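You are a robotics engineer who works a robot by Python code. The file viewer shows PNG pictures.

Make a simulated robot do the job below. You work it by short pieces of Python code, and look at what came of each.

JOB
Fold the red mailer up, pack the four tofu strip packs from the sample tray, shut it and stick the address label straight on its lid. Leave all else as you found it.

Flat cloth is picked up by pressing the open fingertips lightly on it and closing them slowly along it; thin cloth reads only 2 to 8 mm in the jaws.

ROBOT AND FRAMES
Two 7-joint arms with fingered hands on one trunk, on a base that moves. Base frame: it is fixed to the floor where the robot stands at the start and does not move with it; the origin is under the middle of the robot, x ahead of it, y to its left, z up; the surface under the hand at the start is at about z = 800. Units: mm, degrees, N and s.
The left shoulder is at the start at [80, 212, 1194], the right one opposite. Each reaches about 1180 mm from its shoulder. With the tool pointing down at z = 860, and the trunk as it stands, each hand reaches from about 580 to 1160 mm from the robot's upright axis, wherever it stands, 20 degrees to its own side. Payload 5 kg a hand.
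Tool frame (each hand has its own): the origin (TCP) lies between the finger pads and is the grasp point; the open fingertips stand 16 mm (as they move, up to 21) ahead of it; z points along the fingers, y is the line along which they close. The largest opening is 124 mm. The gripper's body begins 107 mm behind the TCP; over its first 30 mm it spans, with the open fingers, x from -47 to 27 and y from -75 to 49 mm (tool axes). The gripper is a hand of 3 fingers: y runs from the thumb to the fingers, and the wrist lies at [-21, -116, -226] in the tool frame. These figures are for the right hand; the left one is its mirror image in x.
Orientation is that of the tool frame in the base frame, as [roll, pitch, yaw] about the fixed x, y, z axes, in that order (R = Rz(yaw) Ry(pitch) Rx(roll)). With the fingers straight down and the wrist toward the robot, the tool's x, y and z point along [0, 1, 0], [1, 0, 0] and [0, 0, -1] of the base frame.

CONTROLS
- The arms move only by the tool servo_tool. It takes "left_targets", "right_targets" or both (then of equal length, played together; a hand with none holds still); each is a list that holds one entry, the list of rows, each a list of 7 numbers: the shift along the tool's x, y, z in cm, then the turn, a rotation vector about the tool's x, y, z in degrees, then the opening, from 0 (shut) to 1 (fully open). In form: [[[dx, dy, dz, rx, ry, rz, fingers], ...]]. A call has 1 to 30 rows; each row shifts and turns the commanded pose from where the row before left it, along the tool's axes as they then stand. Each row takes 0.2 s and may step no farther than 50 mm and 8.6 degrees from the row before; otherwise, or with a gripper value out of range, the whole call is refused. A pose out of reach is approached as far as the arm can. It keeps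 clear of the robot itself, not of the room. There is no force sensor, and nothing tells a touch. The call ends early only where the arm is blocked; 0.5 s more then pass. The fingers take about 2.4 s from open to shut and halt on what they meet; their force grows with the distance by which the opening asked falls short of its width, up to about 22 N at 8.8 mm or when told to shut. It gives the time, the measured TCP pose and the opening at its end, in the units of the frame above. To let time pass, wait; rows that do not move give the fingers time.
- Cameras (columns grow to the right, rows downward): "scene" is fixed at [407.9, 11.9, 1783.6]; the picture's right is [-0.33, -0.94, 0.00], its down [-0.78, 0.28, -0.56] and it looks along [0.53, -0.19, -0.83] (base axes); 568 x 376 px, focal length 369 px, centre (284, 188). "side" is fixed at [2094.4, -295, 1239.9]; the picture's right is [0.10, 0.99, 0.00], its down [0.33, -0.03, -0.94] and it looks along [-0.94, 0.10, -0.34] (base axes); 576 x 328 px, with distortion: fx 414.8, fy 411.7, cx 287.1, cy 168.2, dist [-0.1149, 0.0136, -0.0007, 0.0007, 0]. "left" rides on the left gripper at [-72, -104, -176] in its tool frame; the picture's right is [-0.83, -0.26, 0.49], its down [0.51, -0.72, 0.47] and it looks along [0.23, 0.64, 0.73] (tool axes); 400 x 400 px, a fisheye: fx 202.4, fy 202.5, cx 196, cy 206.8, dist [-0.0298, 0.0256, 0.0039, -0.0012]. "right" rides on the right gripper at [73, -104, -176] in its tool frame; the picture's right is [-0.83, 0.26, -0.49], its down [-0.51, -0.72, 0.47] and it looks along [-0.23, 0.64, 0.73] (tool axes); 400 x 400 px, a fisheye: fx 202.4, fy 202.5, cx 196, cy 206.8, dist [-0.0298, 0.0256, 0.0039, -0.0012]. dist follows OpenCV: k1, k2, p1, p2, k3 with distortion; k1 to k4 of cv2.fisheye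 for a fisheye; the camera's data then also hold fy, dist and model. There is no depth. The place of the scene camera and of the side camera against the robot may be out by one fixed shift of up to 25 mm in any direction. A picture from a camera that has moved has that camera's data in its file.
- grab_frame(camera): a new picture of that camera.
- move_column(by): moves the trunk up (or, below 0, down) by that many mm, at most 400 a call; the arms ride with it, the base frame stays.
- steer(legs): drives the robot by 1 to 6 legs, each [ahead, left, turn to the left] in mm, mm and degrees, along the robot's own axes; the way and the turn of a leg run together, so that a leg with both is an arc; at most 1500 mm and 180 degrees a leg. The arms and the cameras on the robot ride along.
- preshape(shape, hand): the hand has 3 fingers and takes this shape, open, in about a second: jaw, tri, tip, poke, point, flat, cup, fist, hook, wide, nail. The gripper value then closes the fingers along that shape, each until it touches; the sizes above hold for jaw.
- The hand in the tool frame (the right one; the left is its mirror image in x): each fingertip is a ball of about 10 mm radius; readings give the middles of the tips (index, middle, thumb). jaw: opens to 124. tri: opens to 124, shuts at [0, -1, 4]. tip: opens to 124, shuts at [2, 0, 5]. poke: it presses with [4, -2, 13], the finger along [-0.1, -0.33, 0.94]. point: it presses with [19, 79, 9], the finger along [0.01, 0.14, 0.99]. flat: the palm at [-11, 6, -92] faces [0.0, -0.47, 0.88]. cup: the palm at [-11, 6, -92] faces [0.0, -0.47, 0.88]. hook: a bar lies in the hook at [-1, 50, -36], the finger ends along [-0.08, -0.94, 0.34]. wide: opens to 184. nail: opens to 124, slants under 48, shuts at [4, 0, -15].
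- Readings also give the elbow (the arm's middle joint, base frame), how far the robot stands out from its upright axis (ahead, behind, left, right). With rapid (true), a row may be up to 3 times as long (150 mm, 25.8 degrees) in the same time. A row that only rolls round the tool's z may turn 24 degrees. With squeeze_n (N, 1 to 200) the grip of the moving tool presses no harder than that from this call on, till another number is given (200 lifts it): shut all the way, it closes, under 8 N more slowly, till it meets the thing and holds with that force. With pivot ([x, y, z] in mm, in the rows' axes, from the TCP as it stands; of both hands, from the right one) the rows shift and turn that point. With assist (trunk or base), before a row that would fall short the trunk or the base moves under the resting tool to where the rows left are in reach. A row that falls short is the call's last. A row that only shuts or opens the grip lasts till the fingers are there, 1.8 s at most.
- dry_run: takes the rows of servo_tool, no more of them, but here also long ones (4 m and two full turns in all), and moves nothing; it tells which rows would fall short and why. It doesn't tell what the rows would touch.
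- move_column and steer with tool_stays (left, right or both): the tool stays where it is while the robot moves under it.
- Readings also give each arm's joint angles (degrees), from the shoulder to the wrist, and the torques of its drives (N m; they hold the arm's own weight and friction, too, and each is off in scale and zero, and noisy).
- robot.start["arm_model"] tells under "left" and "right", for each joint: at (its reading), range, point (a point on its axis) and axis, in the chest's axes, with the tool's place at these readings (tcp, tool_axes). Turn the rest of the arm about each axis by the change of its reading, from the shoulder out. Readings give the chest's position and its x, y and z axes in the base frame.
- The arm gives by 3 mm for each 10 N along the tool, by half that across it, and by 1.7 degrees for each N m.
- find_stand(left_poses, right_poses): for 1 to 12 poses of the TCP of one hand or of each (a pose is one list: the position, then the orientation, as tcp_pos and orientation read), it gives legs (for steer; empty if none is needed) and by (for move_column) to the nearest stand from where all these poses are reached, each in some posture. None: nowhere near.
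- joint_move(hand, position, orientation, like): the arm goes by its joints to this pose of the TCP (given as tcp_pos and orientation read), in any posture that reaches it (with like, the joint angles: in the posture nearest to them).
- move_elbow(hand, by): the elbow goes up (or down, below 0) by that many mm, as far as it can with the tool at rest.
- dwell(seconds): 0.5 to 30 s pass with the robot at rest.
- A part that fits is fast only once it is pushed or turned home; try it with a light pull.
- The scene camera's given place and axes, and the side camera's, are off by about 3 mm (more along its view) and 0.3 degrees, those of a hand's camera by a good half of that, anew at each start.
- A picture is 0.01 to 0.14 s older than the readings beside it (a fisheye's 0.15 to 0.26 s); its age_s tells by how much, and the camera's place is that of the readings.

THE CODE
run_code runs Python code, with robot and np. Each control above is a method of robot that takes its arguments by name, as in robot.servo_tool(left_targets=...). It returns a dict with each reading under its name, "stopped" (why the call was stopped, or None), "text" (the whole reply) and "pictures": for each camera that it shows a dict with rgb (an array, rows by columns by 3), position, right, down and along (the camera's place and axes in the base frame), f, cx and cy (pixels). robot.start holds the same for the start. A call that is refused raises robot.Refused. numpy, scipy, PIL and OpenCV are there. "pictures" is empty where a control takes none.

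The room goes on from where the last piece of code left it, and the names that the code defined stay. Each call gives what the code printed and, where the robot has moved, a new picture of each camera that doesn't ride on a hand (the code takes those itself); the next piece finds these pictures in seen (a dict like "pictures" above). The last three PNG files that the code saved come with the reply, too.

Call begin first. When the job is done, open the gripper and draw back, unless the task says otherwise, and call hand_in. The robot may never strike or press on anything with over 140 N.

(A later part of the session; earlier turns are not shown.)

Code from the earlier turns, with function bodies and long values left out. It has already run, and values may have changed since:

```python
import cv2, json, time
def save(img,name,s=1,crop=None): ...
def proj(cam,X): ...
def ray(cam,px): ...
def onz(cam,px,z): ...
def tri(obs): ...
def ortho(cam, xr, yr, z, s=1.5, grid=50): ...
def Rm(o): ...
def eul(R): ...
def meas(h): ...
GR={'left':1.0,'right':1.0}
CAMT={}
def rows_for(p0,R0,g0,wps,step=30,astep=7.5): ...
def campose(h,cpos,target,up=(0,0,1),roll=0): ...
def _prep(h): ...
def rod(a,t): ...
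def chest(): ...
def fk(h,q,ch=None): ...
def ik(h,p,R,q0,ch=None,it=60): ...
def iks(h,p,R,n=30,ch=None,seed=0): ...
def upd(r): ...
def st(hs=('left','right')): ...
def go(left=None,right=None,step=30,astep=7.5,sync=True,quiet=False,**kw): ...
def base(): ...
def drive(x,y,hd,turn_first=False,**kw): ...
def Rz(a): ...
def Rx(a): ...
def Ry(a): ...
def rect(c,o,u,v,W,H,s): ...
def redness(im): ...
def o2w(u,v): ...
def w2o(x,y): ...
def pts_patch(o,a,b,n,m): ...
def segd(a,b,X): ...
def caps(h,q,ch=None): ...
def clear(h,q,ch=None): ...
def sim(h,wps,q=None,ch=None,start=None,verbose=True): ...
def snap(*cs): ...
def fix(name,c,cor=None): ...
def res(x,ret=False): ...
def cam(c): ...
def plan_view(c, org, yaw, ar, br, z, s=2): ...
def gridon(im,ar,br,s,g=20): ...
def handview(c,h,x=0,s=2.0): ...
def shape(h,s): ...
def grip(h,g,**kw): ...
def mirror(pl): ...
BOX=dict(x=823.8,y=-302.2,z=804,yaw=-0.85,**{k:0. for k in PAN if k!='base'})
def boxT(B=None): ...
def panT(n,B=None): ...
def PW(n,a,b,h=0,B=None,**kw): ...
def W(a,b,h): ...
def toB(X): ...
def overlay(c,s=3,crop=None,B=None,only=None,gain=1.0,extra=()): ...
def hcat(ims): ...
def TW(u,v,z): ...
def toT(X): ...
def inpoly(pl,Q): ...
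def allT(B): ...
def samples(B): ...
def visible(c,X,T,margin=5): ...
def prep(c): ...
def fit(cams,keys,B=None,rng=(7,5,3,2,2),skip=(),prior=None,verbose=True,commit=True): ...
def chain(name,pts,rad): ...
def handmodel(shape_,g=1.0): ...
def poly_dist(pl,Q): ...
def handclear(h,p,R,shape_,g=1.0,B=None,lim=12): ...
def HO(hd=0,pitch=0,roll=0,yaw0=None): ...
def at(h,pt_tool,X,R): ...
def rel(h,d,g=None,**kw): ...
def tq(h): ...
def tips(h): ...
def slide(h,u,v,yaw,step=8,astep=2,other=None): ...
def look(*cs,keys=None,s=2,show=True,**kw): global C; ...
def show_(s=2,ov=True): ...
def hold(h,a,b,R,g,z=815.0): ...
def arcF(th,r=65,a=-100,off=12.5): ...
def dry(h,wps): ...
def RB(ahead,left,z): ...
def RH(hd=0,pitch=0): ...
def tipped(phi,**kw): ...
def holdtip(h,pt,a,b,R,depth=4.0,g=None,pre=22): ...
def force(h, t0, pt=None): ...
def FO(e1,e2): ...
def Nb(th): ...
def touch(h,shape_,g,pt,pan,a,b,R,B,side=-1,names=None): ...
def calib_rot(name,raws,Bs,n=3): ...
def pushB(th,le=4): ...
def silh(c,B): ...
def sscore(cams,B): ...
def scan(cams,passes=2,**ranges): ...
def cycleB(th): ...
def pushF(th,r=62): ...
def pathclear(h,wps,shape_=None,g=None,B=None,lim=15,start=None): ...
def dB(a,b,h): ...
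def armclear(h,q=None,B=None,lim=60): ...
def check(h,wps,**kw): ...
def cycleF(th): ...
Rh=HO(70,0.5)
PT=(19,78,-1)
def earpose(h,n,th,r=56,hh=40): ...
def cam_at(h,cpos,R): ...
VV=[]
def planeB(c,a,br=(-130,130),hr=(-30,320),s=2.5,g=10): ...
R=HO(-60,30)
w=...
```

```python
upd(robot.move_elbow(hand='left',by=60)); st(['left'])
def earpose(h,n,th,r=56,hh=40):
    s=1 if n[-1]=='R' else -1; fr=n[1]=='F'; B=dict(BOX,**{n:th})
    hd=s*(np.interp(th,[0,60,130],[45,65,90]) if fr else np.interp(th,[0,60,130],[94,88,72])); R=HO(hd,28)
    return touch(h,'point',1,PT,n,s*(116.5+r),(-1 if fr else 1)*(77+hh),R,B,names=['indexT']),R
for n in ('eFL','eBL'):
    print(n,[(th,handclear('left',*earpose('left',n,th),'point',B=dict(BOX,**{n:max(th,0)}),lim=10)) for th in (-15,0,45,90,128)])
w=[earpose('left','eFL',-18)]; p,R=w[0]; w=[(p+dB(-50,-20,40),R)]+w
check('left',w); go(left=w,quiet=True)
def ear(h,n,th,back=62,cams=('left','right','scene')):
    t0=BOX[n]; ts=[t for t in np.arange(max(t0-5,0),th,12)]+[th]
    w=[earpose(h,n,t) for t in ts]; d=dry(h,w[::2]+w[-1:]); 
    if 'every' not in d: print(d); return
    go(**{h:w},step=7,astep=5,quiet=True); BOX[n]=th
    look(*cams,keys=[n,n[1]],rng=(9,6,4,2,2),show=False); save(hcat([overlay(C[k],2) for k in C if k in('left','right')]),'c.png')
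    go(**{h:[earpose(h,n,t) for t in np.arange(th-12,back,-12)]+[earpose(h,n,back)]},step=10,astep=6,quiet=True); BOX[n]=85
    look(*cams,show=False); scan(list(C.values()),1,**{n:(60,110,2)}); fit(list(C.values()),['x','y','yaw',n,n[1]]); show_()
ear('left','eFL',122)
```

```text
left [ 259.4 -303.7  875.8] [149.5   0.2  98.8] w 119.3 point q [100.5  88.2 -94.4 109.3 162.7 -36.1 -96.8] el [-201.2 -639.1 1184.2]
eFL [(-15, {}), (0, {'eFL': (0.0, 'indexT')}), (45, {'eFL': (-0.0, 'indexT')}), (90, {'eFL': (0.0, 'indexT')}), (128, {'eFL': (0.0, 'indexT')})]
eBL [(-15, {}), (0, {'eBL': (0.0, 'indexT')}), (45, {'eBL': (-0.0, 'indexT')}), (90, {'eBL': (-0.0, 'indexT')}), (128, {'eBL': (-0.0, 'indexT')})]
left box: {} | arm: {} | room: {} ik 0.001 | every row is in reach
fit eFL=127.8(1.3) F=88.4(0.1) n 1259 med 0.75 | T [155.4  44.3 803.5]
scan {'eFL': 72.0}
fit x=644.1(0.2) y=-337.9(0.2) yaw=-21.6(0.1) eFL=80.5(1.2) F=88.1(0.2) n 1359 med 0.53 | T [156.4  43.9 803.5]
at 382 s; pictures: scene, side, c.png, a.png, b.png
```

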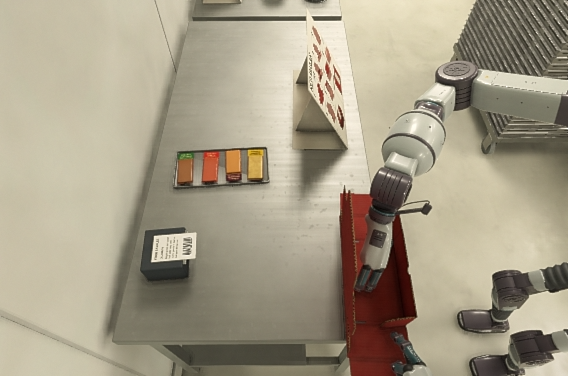

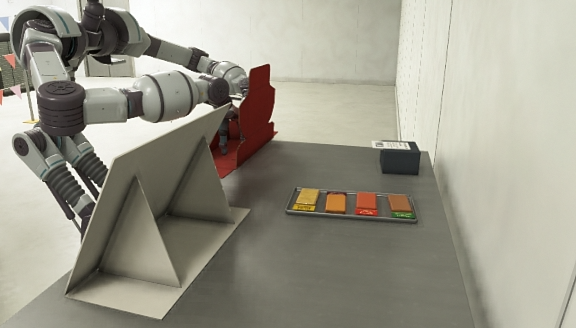

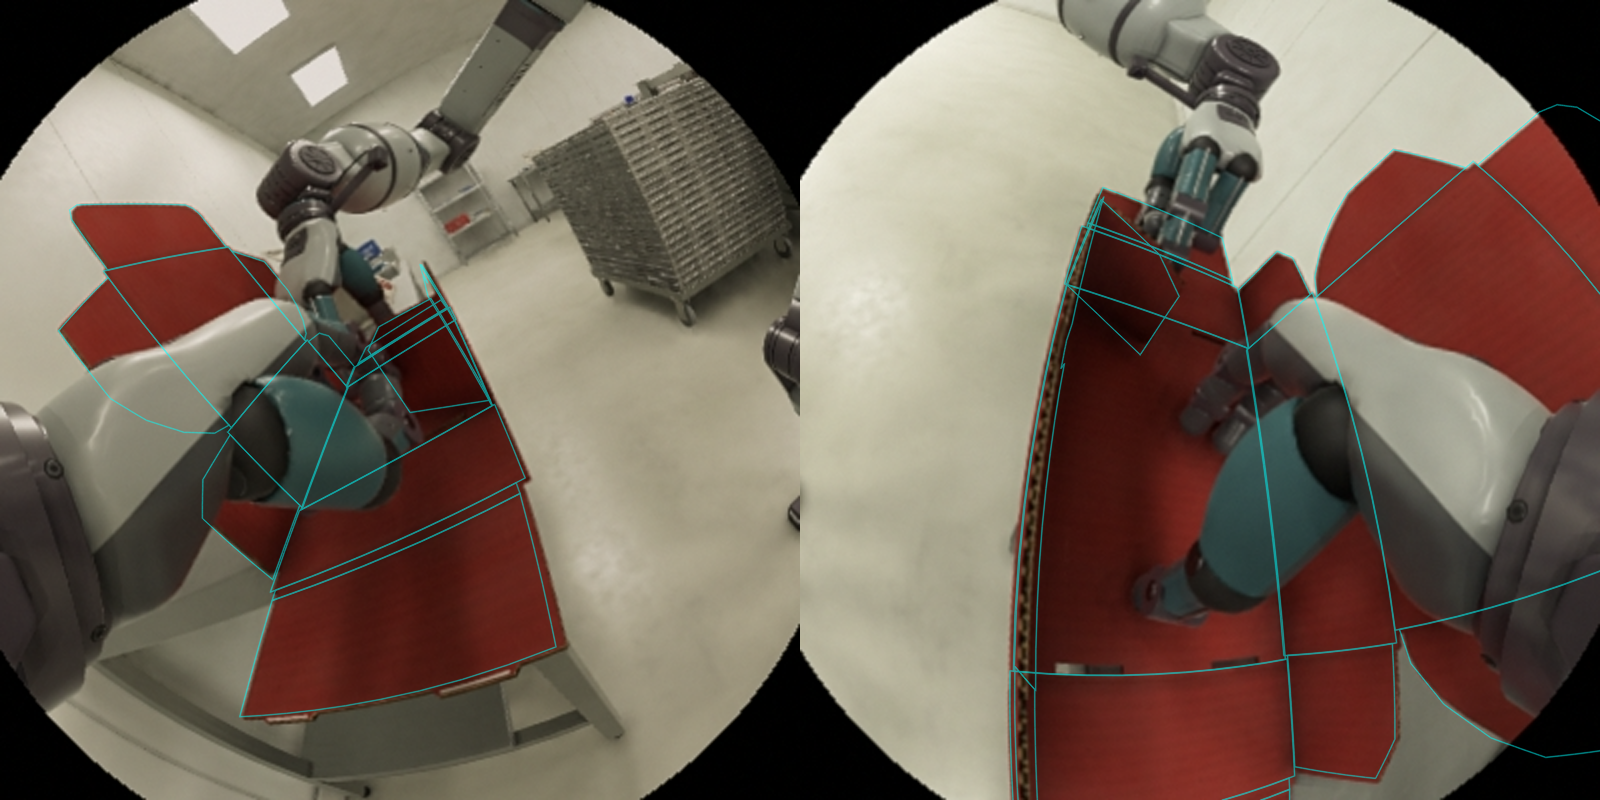

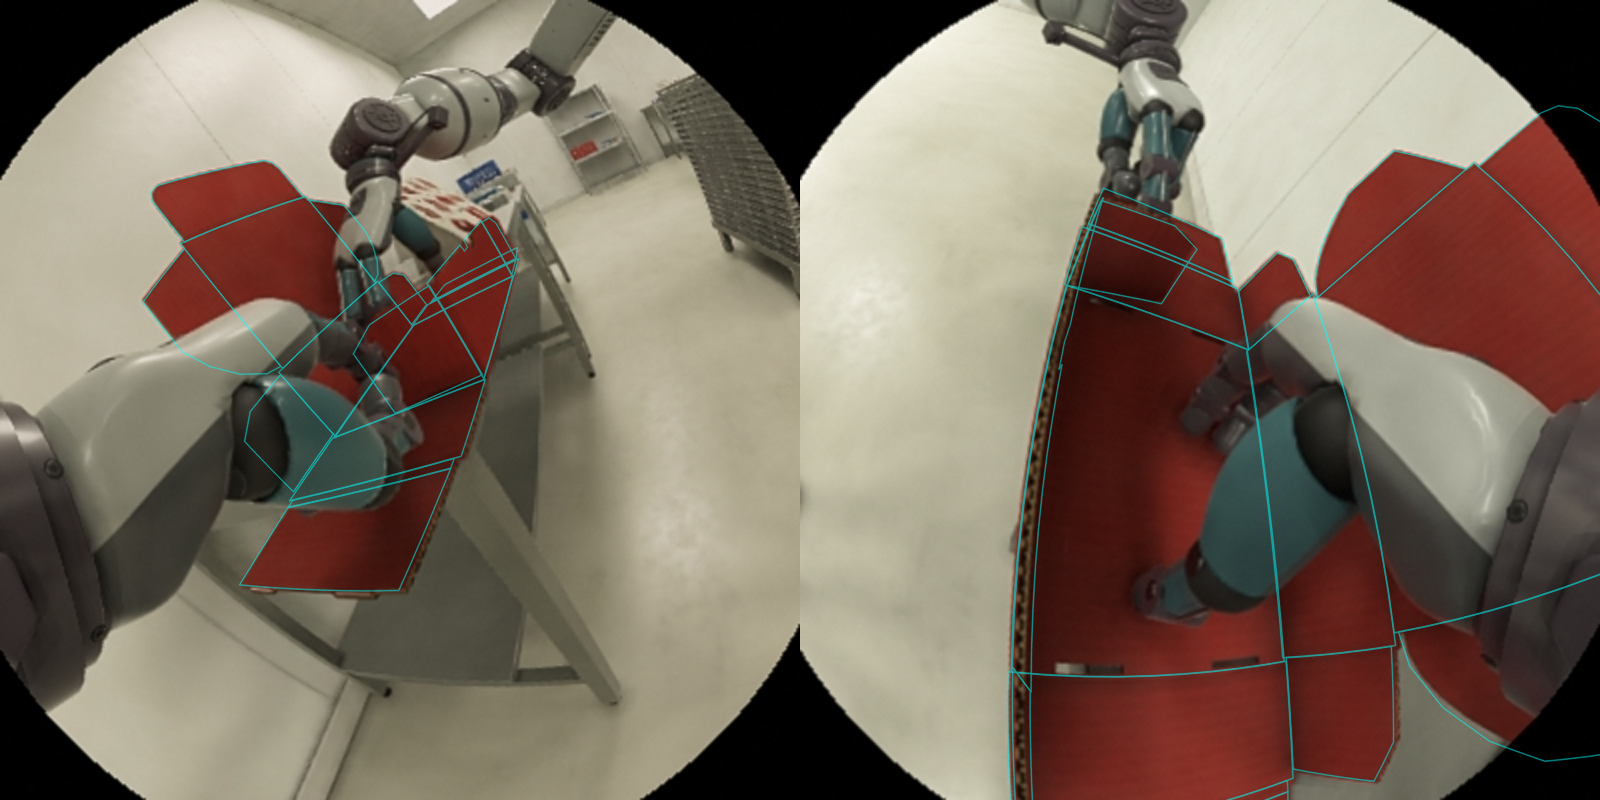

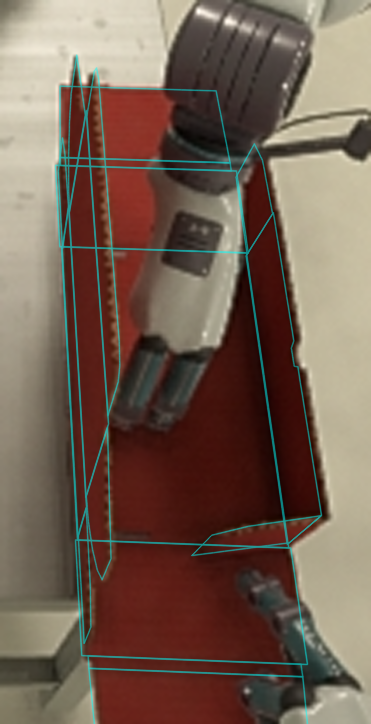

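```python
ear('left','eFL',123)
p0,R0=earpose('left','eBL',-18)
w=[(meas('left')[0]+dB(-70,0,25),None),(p0+dB(-60,-90,25),R0),(p0+dB(-60,0,10),R0),(p0,R0)]
check('left',w+[earpose('left','eBL',-5)])
print(dry('left',w+[earpose('left','eBL',t) for t in (0,30,60,90,125)]))
```

```text
fit eFL=129.7(1.0) F=87.0(0.1) n 1182 med 0.75 | T [156.4  43.9 803.5]
scan {'eFL': 90.0}
fit x=644.4(0.2) y=-336.7(0.2) yaw=-21.5(0.1) eFL=86.4(1.2) F=84.3(0.2) n 1446 med 0.55 | T [156.3  45.1 803.5]
Traceback (most recent call last):
  File "code68", line 5, in <module>
    check('left',w+[earpose('left','eBL',-5)])
    ~~~~~^^^^^^^^^^^^^^^^^^^^^^^^^^^^^^^^^^^^^
  File "code52", line 15, in check
    print(h,'box:',pathclear(h,wps,**kw),'| arm:',ac,'| room:',{k:v for k,v in w.items() if v[0]<100 and k!='table' or v[0]<20},'ik %.3f'%e,'|',dry(h,wps))
                                                                                                                                                ~~~^^^^^^^
  File "code32", line 5, in dry
    rows=rows_for(*meas(h),GR[h],wps,step=200,astep=40)
  File "code3", line 16, in rows_for
    p1=np.array(p1,float); rv=Rot.from_matrix(R.T@R1).as_rotvec()
                                              ~~~^~~
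ValueError: matmul: Input operand 1 does not have enough dimensions (has 0, gufunc core with signature (n?,k),(k,m?)->(n?,m?) requires 1)
at 389 s; pictures: scene, side, c.png, a.png, b.png
```

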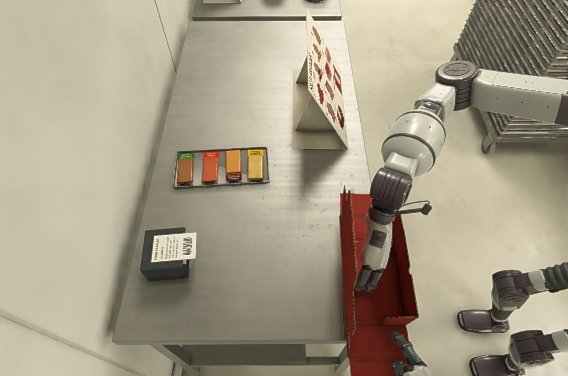

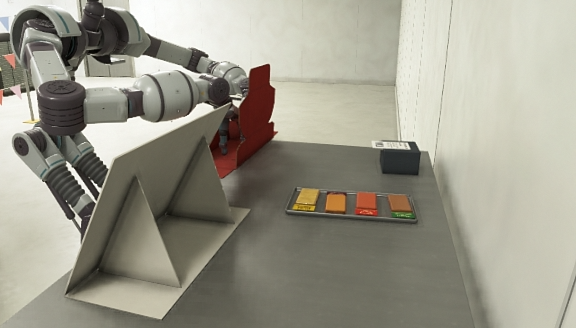

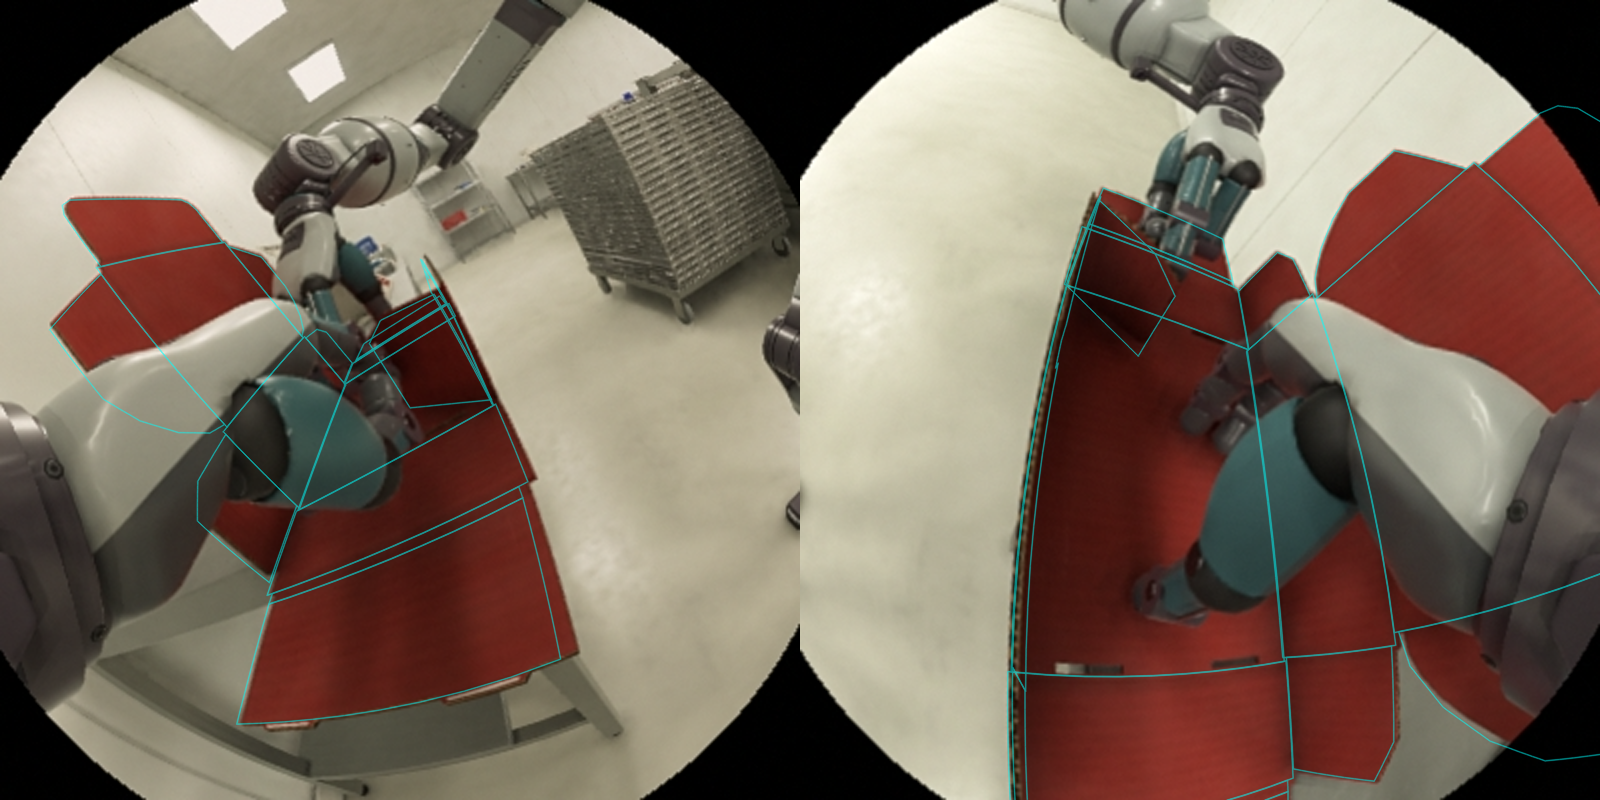

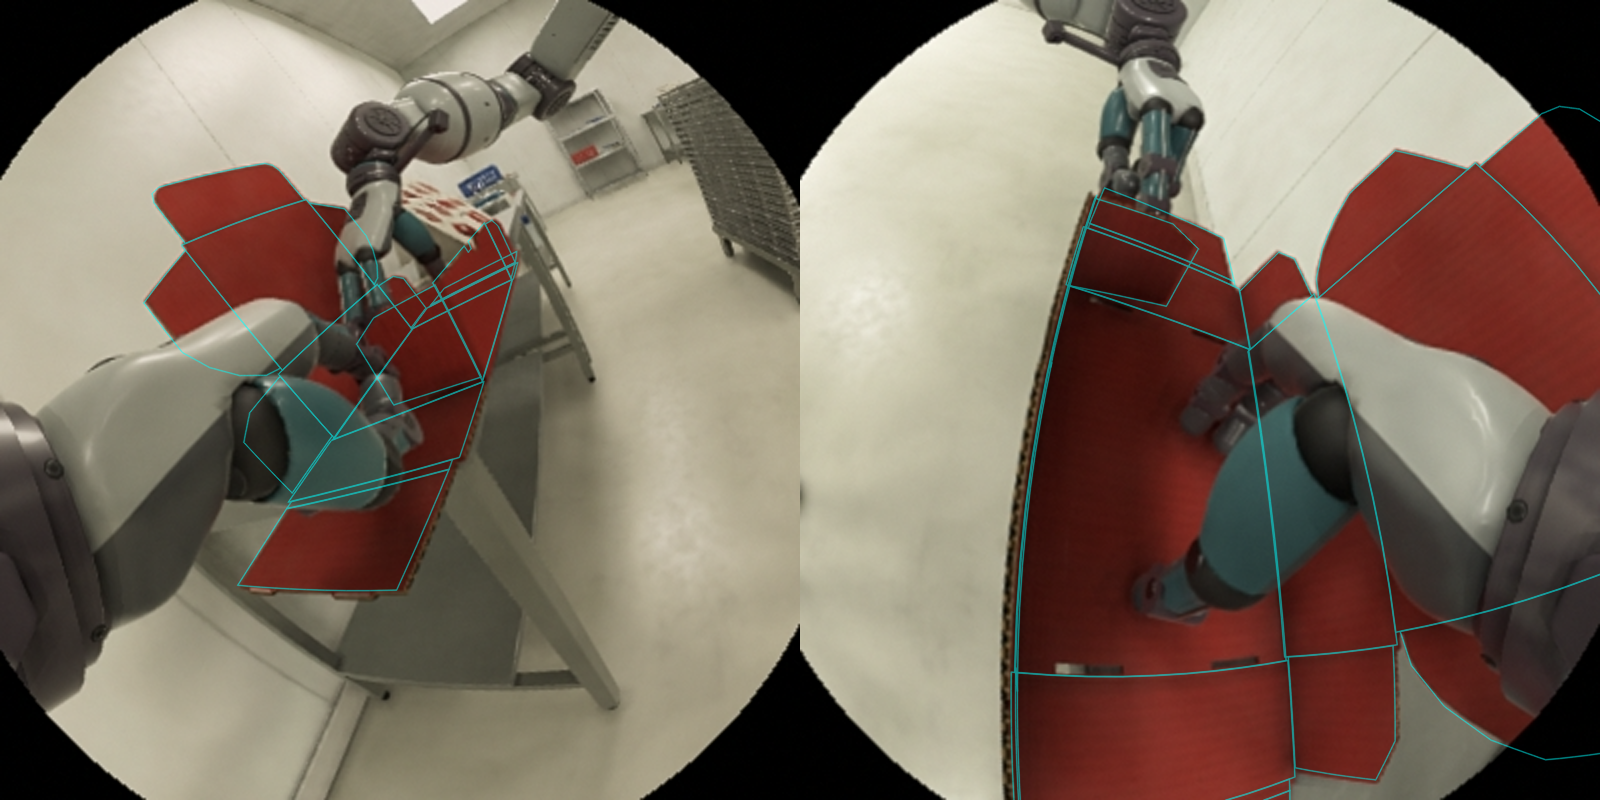

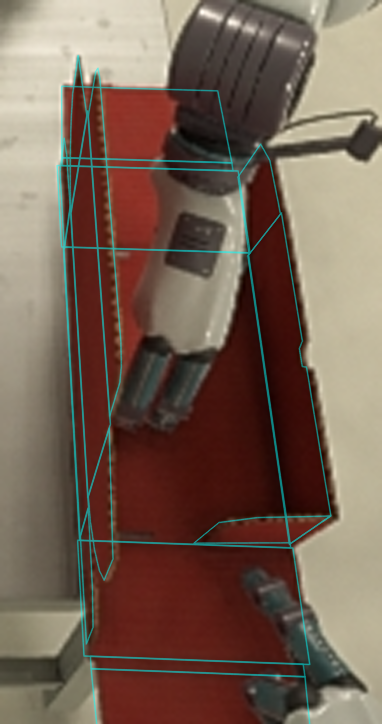

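```python
def dry(h,wps):
    if isinstance(wps,tuple): wps=[wps]
    p,R=meas(h); ww=[]
    for w in wps:
        p=p if w[0] is None else w[0]; R=R if w[1] is None else w[1]; ww.append((p,R,GR[h]))
    rows=rows_for(*meas(h),GR[h],ww,step=200,astep=40)
    r=robot.dry_run(**{h+'_targets':[rows[:30]]}); return r['text'].split('\n')[0]
check('left',w+[earpose('left','eBL',-5)])
print(dry('left',w+[earpose('left','eBL',t) for t in (0,30,60,90,125)]))
```

```text
left box: {'eBL': (4.8, 'indexT', 4)} | arm: {} | room: {} ik 0.001 | every row is in reach
every row is in reach
at 389 s; pictures: scene, side
```

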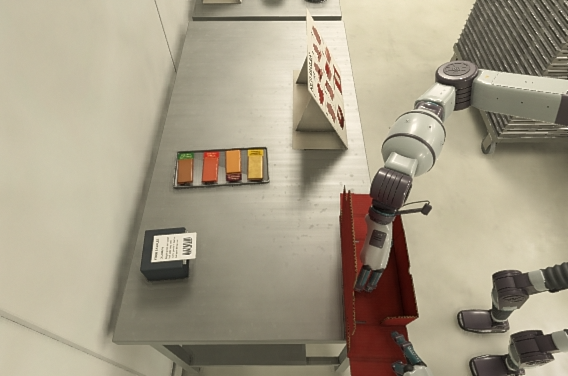

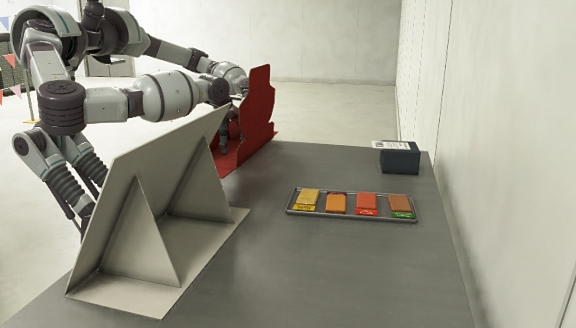

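```python
def earpose(h,n,th,r=56,hh=40):
    s=1 if n[-1]=='R' else -1; fr=n[1]=='F'; B=dict(BOX,**{n:th})
    hd=s*(np.interp(th,[0,60,130],[45,65,90]) if fr else np.interp(th,[0,60,130],[94,90,88])); R=HO(hd,28)
    return touch(h,'point',1,PT,n,s*(116.5+r),(-1 if fr else 1)*(77+hh),R,B,names=['indexT']),R
n='eBL'; cl=[(th,handclear('left',*earpose('left',n,th),'point',B=dict(BOX,**{n:max(th,0)}),lim=14)) for th in (0,45,70,90,105,128)]; print(cl)
if all(v[0]>3 for th,d in cl for k,v in d.items() if k!=n):
    go(left=w,quiet=True); ear('left','eBL',124)
```

```text
[(0, {'eBL': (-0.0, 'indexT')}), (45, {'eBL': (-0.0, 'indexT')}), (70, {'eBL': (0.0, 'indexT')}), (90, {'eBL': (-0.0, 'indexT')}), (105, {'eBL': (-0.0, 'indexT')}), (128, {'eBL': (0.0, 'indexT'), 'dL': (6.1, 'palm')})]
fit eBL=127.5(0.5) B=85.9(0.1) n 1311 med 0.73 | T [156.3  45.1 803.5]
scan {'eBL': 86.0}
fit x=645.7(0.3) y=-336.9(0.2) yaw=-21.6(0.1) eBL=83.8(1.1) B=84.1(0.1) n 1451 med 0.51 | T [157.6  45.4 803.5]
at 401 s; pictures: scene, side, c.png, a.png, b.png
```

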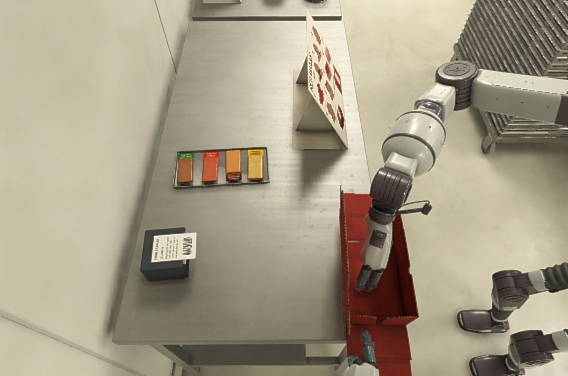

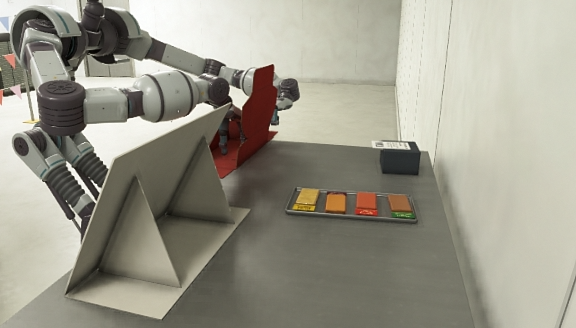

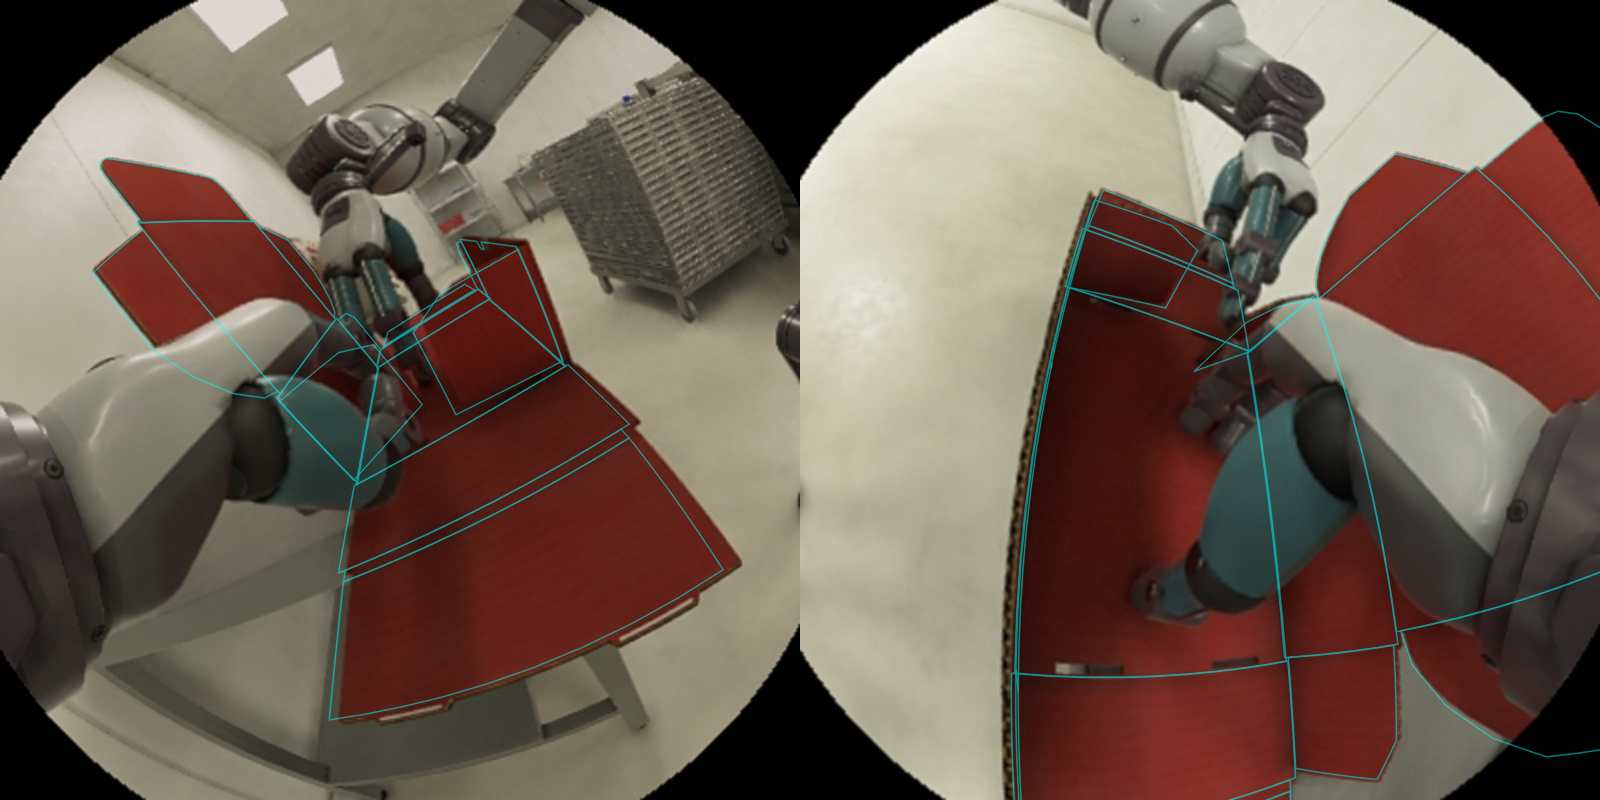

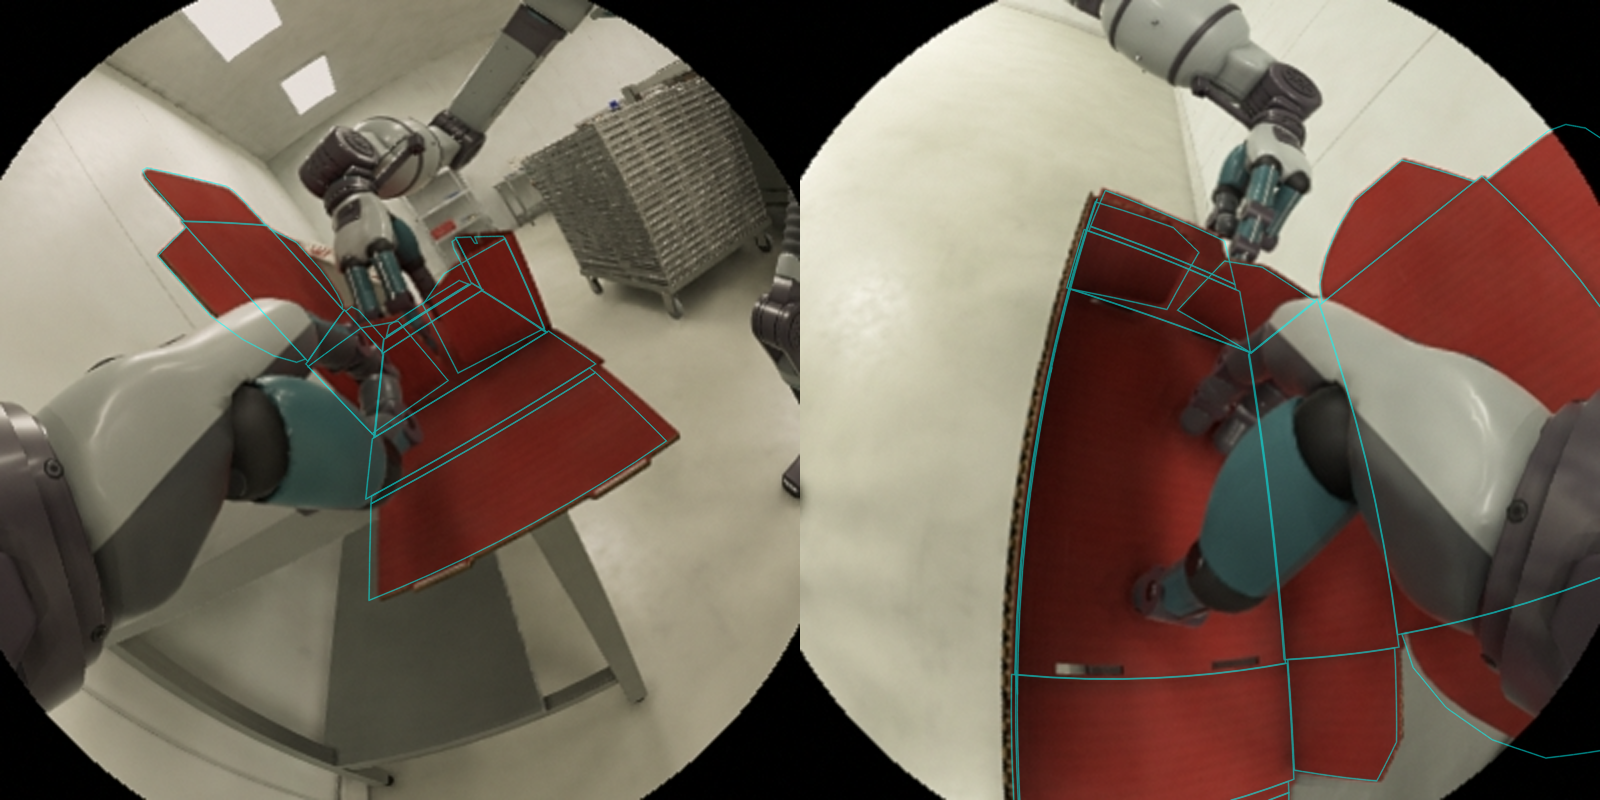

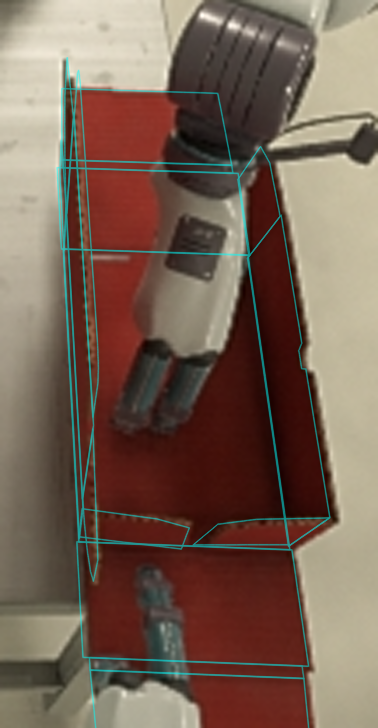

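```python
EP={'pitch':28,'hb':[94,90,88],'hf':[45,65,90]}
def earpose(h,n,th,r=56,hh=40):
    s=1 if n[-1]=='R' else -1; fr=n[1]=='F'; B=dict(BOX,**{n:th})
    hd=s*np.interp(th,[0,60,130],EP['hf'] if fr else EP['hb']); R=HO(hd,EP['pitch'])
    return touch(h,'point',1,PT,n,s*(116.5+r),(-1 if fr else 1)*(77+hh),R,B,names=['indexT']),R
for pitch,hb in ((5,[80,80,75]),(10,[72,75,72]),(15,[70,72,72]),(0,[70,70,70])):
    EP.update(pitch=pitch,hb=hb); n='eBR'
    print(pitch,hb,[(th,{k:v for k,v in handclear('right',*earpose('right',n,th),'point',B=dict(BOX,eFR=86,**{n:max(th,0)}),lim=12).items() if v[1]!='indexT' or k!=n}) for th in (-15,0,20,45,70,90,110,128)])
    sim('right',[earpose('right',n,t) for t in (-18,0,30,60,90,125)])
```

```text
5 [80, 80, 75] [(-15, {'eBR': (11.8, 'index')}), (0, {'eBR': (-2.3, 'index')}), (20, {'eBR': (-0.4, 'index')}), (45, {}), (70, {}), (90, {}), (110, {}), (128, {})]
sim right err 0.000 margin 41 {'card': (37, 'wrist'), 'wall': (536, 'wrist'), 'disp': (397, 'hand'), 'table': (86, 'hand')} q_end [ 92.  57. -70. 101. 100. -55. -39.]
10 [72, 75, 72] [(-15, {'eBR': (9.9, 'index')}), (0, {'eBR': (-3.9, 'index')}), (20, {'eBR': (-0.6, 'index')}), (45, {}), (70, {}), (90, {}), (110, {}), (128, {})]
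sim right err 0.000 margin 40 {'card': (42, 'wrist'), 'wall': (548, 'fing'), 'disp': (415, 'hand'), 'table': (84, 'hand')} q_end [ 88.  59. -68. 103. 101. -48. -40.]
15 [70, 72, 72] [(-15, {'eBR': (8.7, 'index')}), (0, {'eBR': (-4.8, 'index')}), (20, {'eBR': (-0.8, 'index')}), (45, {}), (70, {}), (90, {}), (110, {}), (128, {})]
sim right err 0.000 margin 40 {'card': (37, 'wrist'), 'wall': (550, 'fing'), 'disp': (423, 'hand'), 'table': (76, 'hand')} q_end [ 85.  59. -65. 102. 106. -44. -45.]
0 [70, 70, 70] [(-15, {'eBR': (8.6, 'thumbT')}), (0, {'eBR': (-2.9, 'index')}), (20, {'eBR': (-1.0, 'index')}), (45, {}), (70, {}), (90, {}), (110, {}), (128, {})]
sim right err 0.000 margin 39 {'card': (76, 'wrist'), 'wall': (549, 'fing'), 'disp': (409, 'hand'), 'table': (87, 'hand')} q_end [ 94.  57. -71. 105.  92. -56. -27.]
at 401 s; pictures: none, as the robot has not moved
```

```python
EP.update(pitch=0,hb=[75,72,70],hf=[25,50,80])
Rl=HO(-70,0.5)
w=[(meas('left')[0]+dB(-40,-40,90),None),(W(-290,-60,150),Rl)]
check('left',w); go(left=w,quiet=True); shape('left','jaw')
rel('right',[0,0,15])
w=[(W(30,-5,130),Rh,0.7),(W(150,-150,150),HO(35,0),0.7)]
check('right',w); go(right=w,step=20,quiet=True); upd(robot.move_elbow(hand='right',by=70)); shape('right','point')
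look('left','right','scene',keys=['x','y','yaw','F','B','eFL','eBL'],show=False)
w=[(W(-150,-15,135),Rl,0.7),(W(-25,5,125),Rl,0.7),(W(-25,5,25),Rl,0.7)]
check('left',w); go(left=w,quiet=True); hold('left',-25,5,Rl,0.7,z=813.5); print(armclear('left'))
look('left','right','scene',keys=['x','y','yaw','F','B','eFL','eBL'])
```

```text
left box: {} | arm: {} | room: {} ik 0.000 | every row is in reach
right box: {} | arm: {} | room: {} ik 0.000 | every row is in reach
fit x=644.4(0.3) y=-338.4(0.2) yaw=-21.4(0.1) F=81.7(0.3) B=83.1(0.1) eFL=87.3(1.1) eBL=87.9(1.0) n 1837 med 0.42 | T [156.9  43.5 803.5]
left box: {'base': (10.5, 'midT', 2), 'TABLE': (12.7, 'midT', 2)} | arm: {} | room: {} ik 0.000 | every row is in reach
hold [-23.2   6.7  14.8] tips z [813.8 814.  814.7] dtq [-3.3 -0.1 -2.3 -0.1 -0.3 -0.5 -0.1]
{}
fit x=644.8(0.2) y=-339.1(0.1) yaw=-21.2(0.1) F=84.5(0.2) B=83.5(0.1) eFL=85.2(0.4) eBL=88.7(0.4) n 1657 med 0.49 | T [157.5  43.  803.5]
at 418 s; pictures: scene, side, a.png, b.png
```

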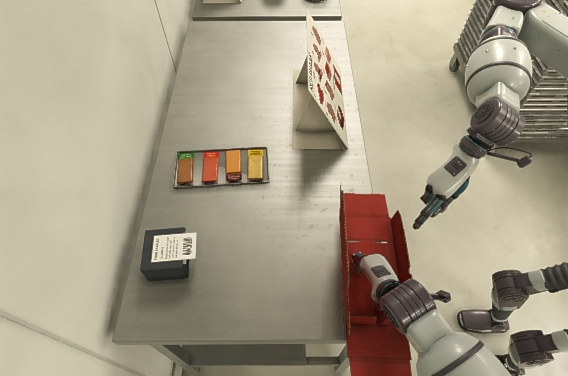

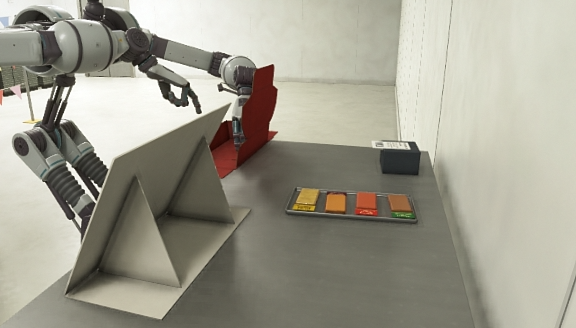

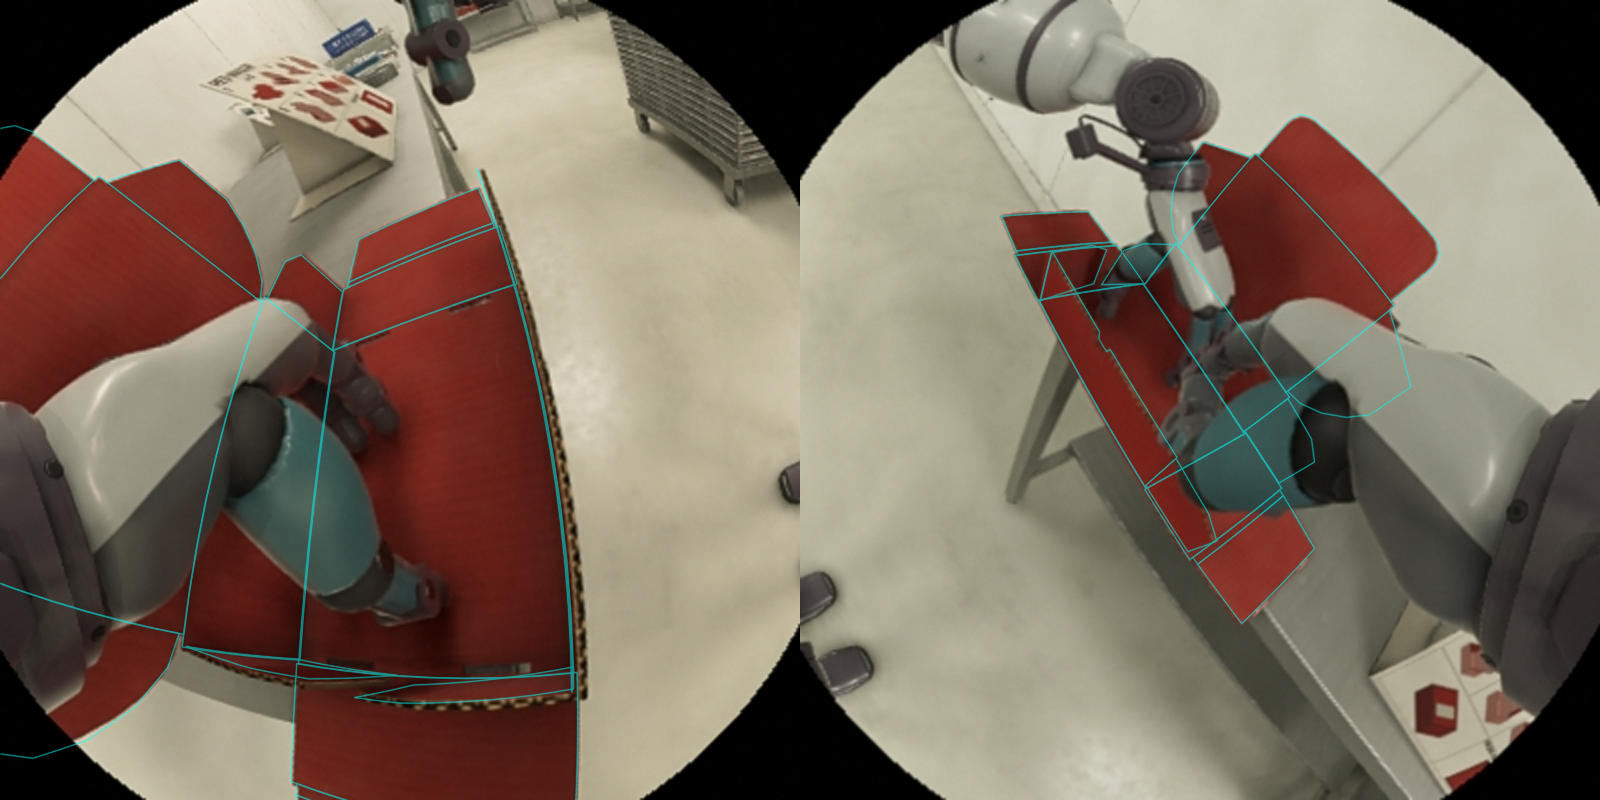

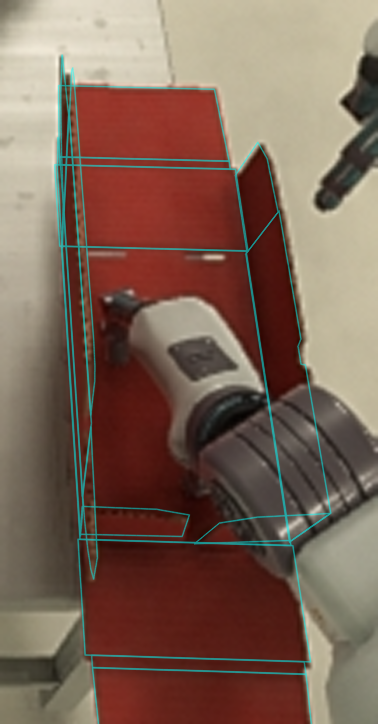

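```python
rel('left',[0,0,-2]); BOX['F']=83
n='eFR'; cl=[(th,handclear('right',*earpose('right',n,th),'point',B=dict(BOX,**{n:max(th,0)}),lim=12)) for th in (-15,0,45,70,90,105,128)]; print(cl)
p,R=earpose('right','eFR',-18); w=[(p+dB(10,-30,60),R),(p,R)]
check('right',w)
if all(v[0]>3 for th,d in cl for k,v in d.items() if k!=n):
    go(right=w,quiet=True); ear('right','eFR',125)
```

```text
[(-15, {'eFR': (11.7, 'index')}), (0, {'eFR': (-2.4, 'index')}), (45, {'eFR': (-0.7, 'index')}), (70, {'eFR': (0.0, 'indexT')}), (90, {'eFR': (0.0, 'indexT')}), (105, {'eFR': (-0.0, 'indexT')}), (128, {'eFR': (-0.0, 'indexT')})]
right box: {'eFR': (14.3, 'index', 1)} | arm: {} | room: {} ik 0.128 | right hand would fall short: row 1, 2 (row 1: joint 4 at its end (1 is at the shoulder); short by 78.0 mm and 7.0 degrees; another posture of the arm reaches the last pose; with assist the robot looks for a place from which the rows are in reach)
right hand out of reach, approached as far as the arm can: row 2 (row 2: joint 4 at its end (1 is at the shoulder); short by 23.0 mm and 2.0 degrees)
right at [ 746.  -554.   937.2] err [-38.   24.5  99. ] ang 7.1 w 119.0 q [120.  73. -95. 144.  58. -60.  49.]
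fit eFR=126.2(0.8) F=84.4(0.1) n 1442 med 0.50 | T [157.5  43.  803.5]
scan {'eFR': 100.0}
fit x=645.1(0.2) y=-338.5(0.2) yaw=-21.0(0.1) eFR=84.7(0.9) F=87.9(0.2) n 1594 med 0.51 | T [157.6  43.6 803.5]
at 434 s; pictures: scene, side, c.png, a.png, b.png
```

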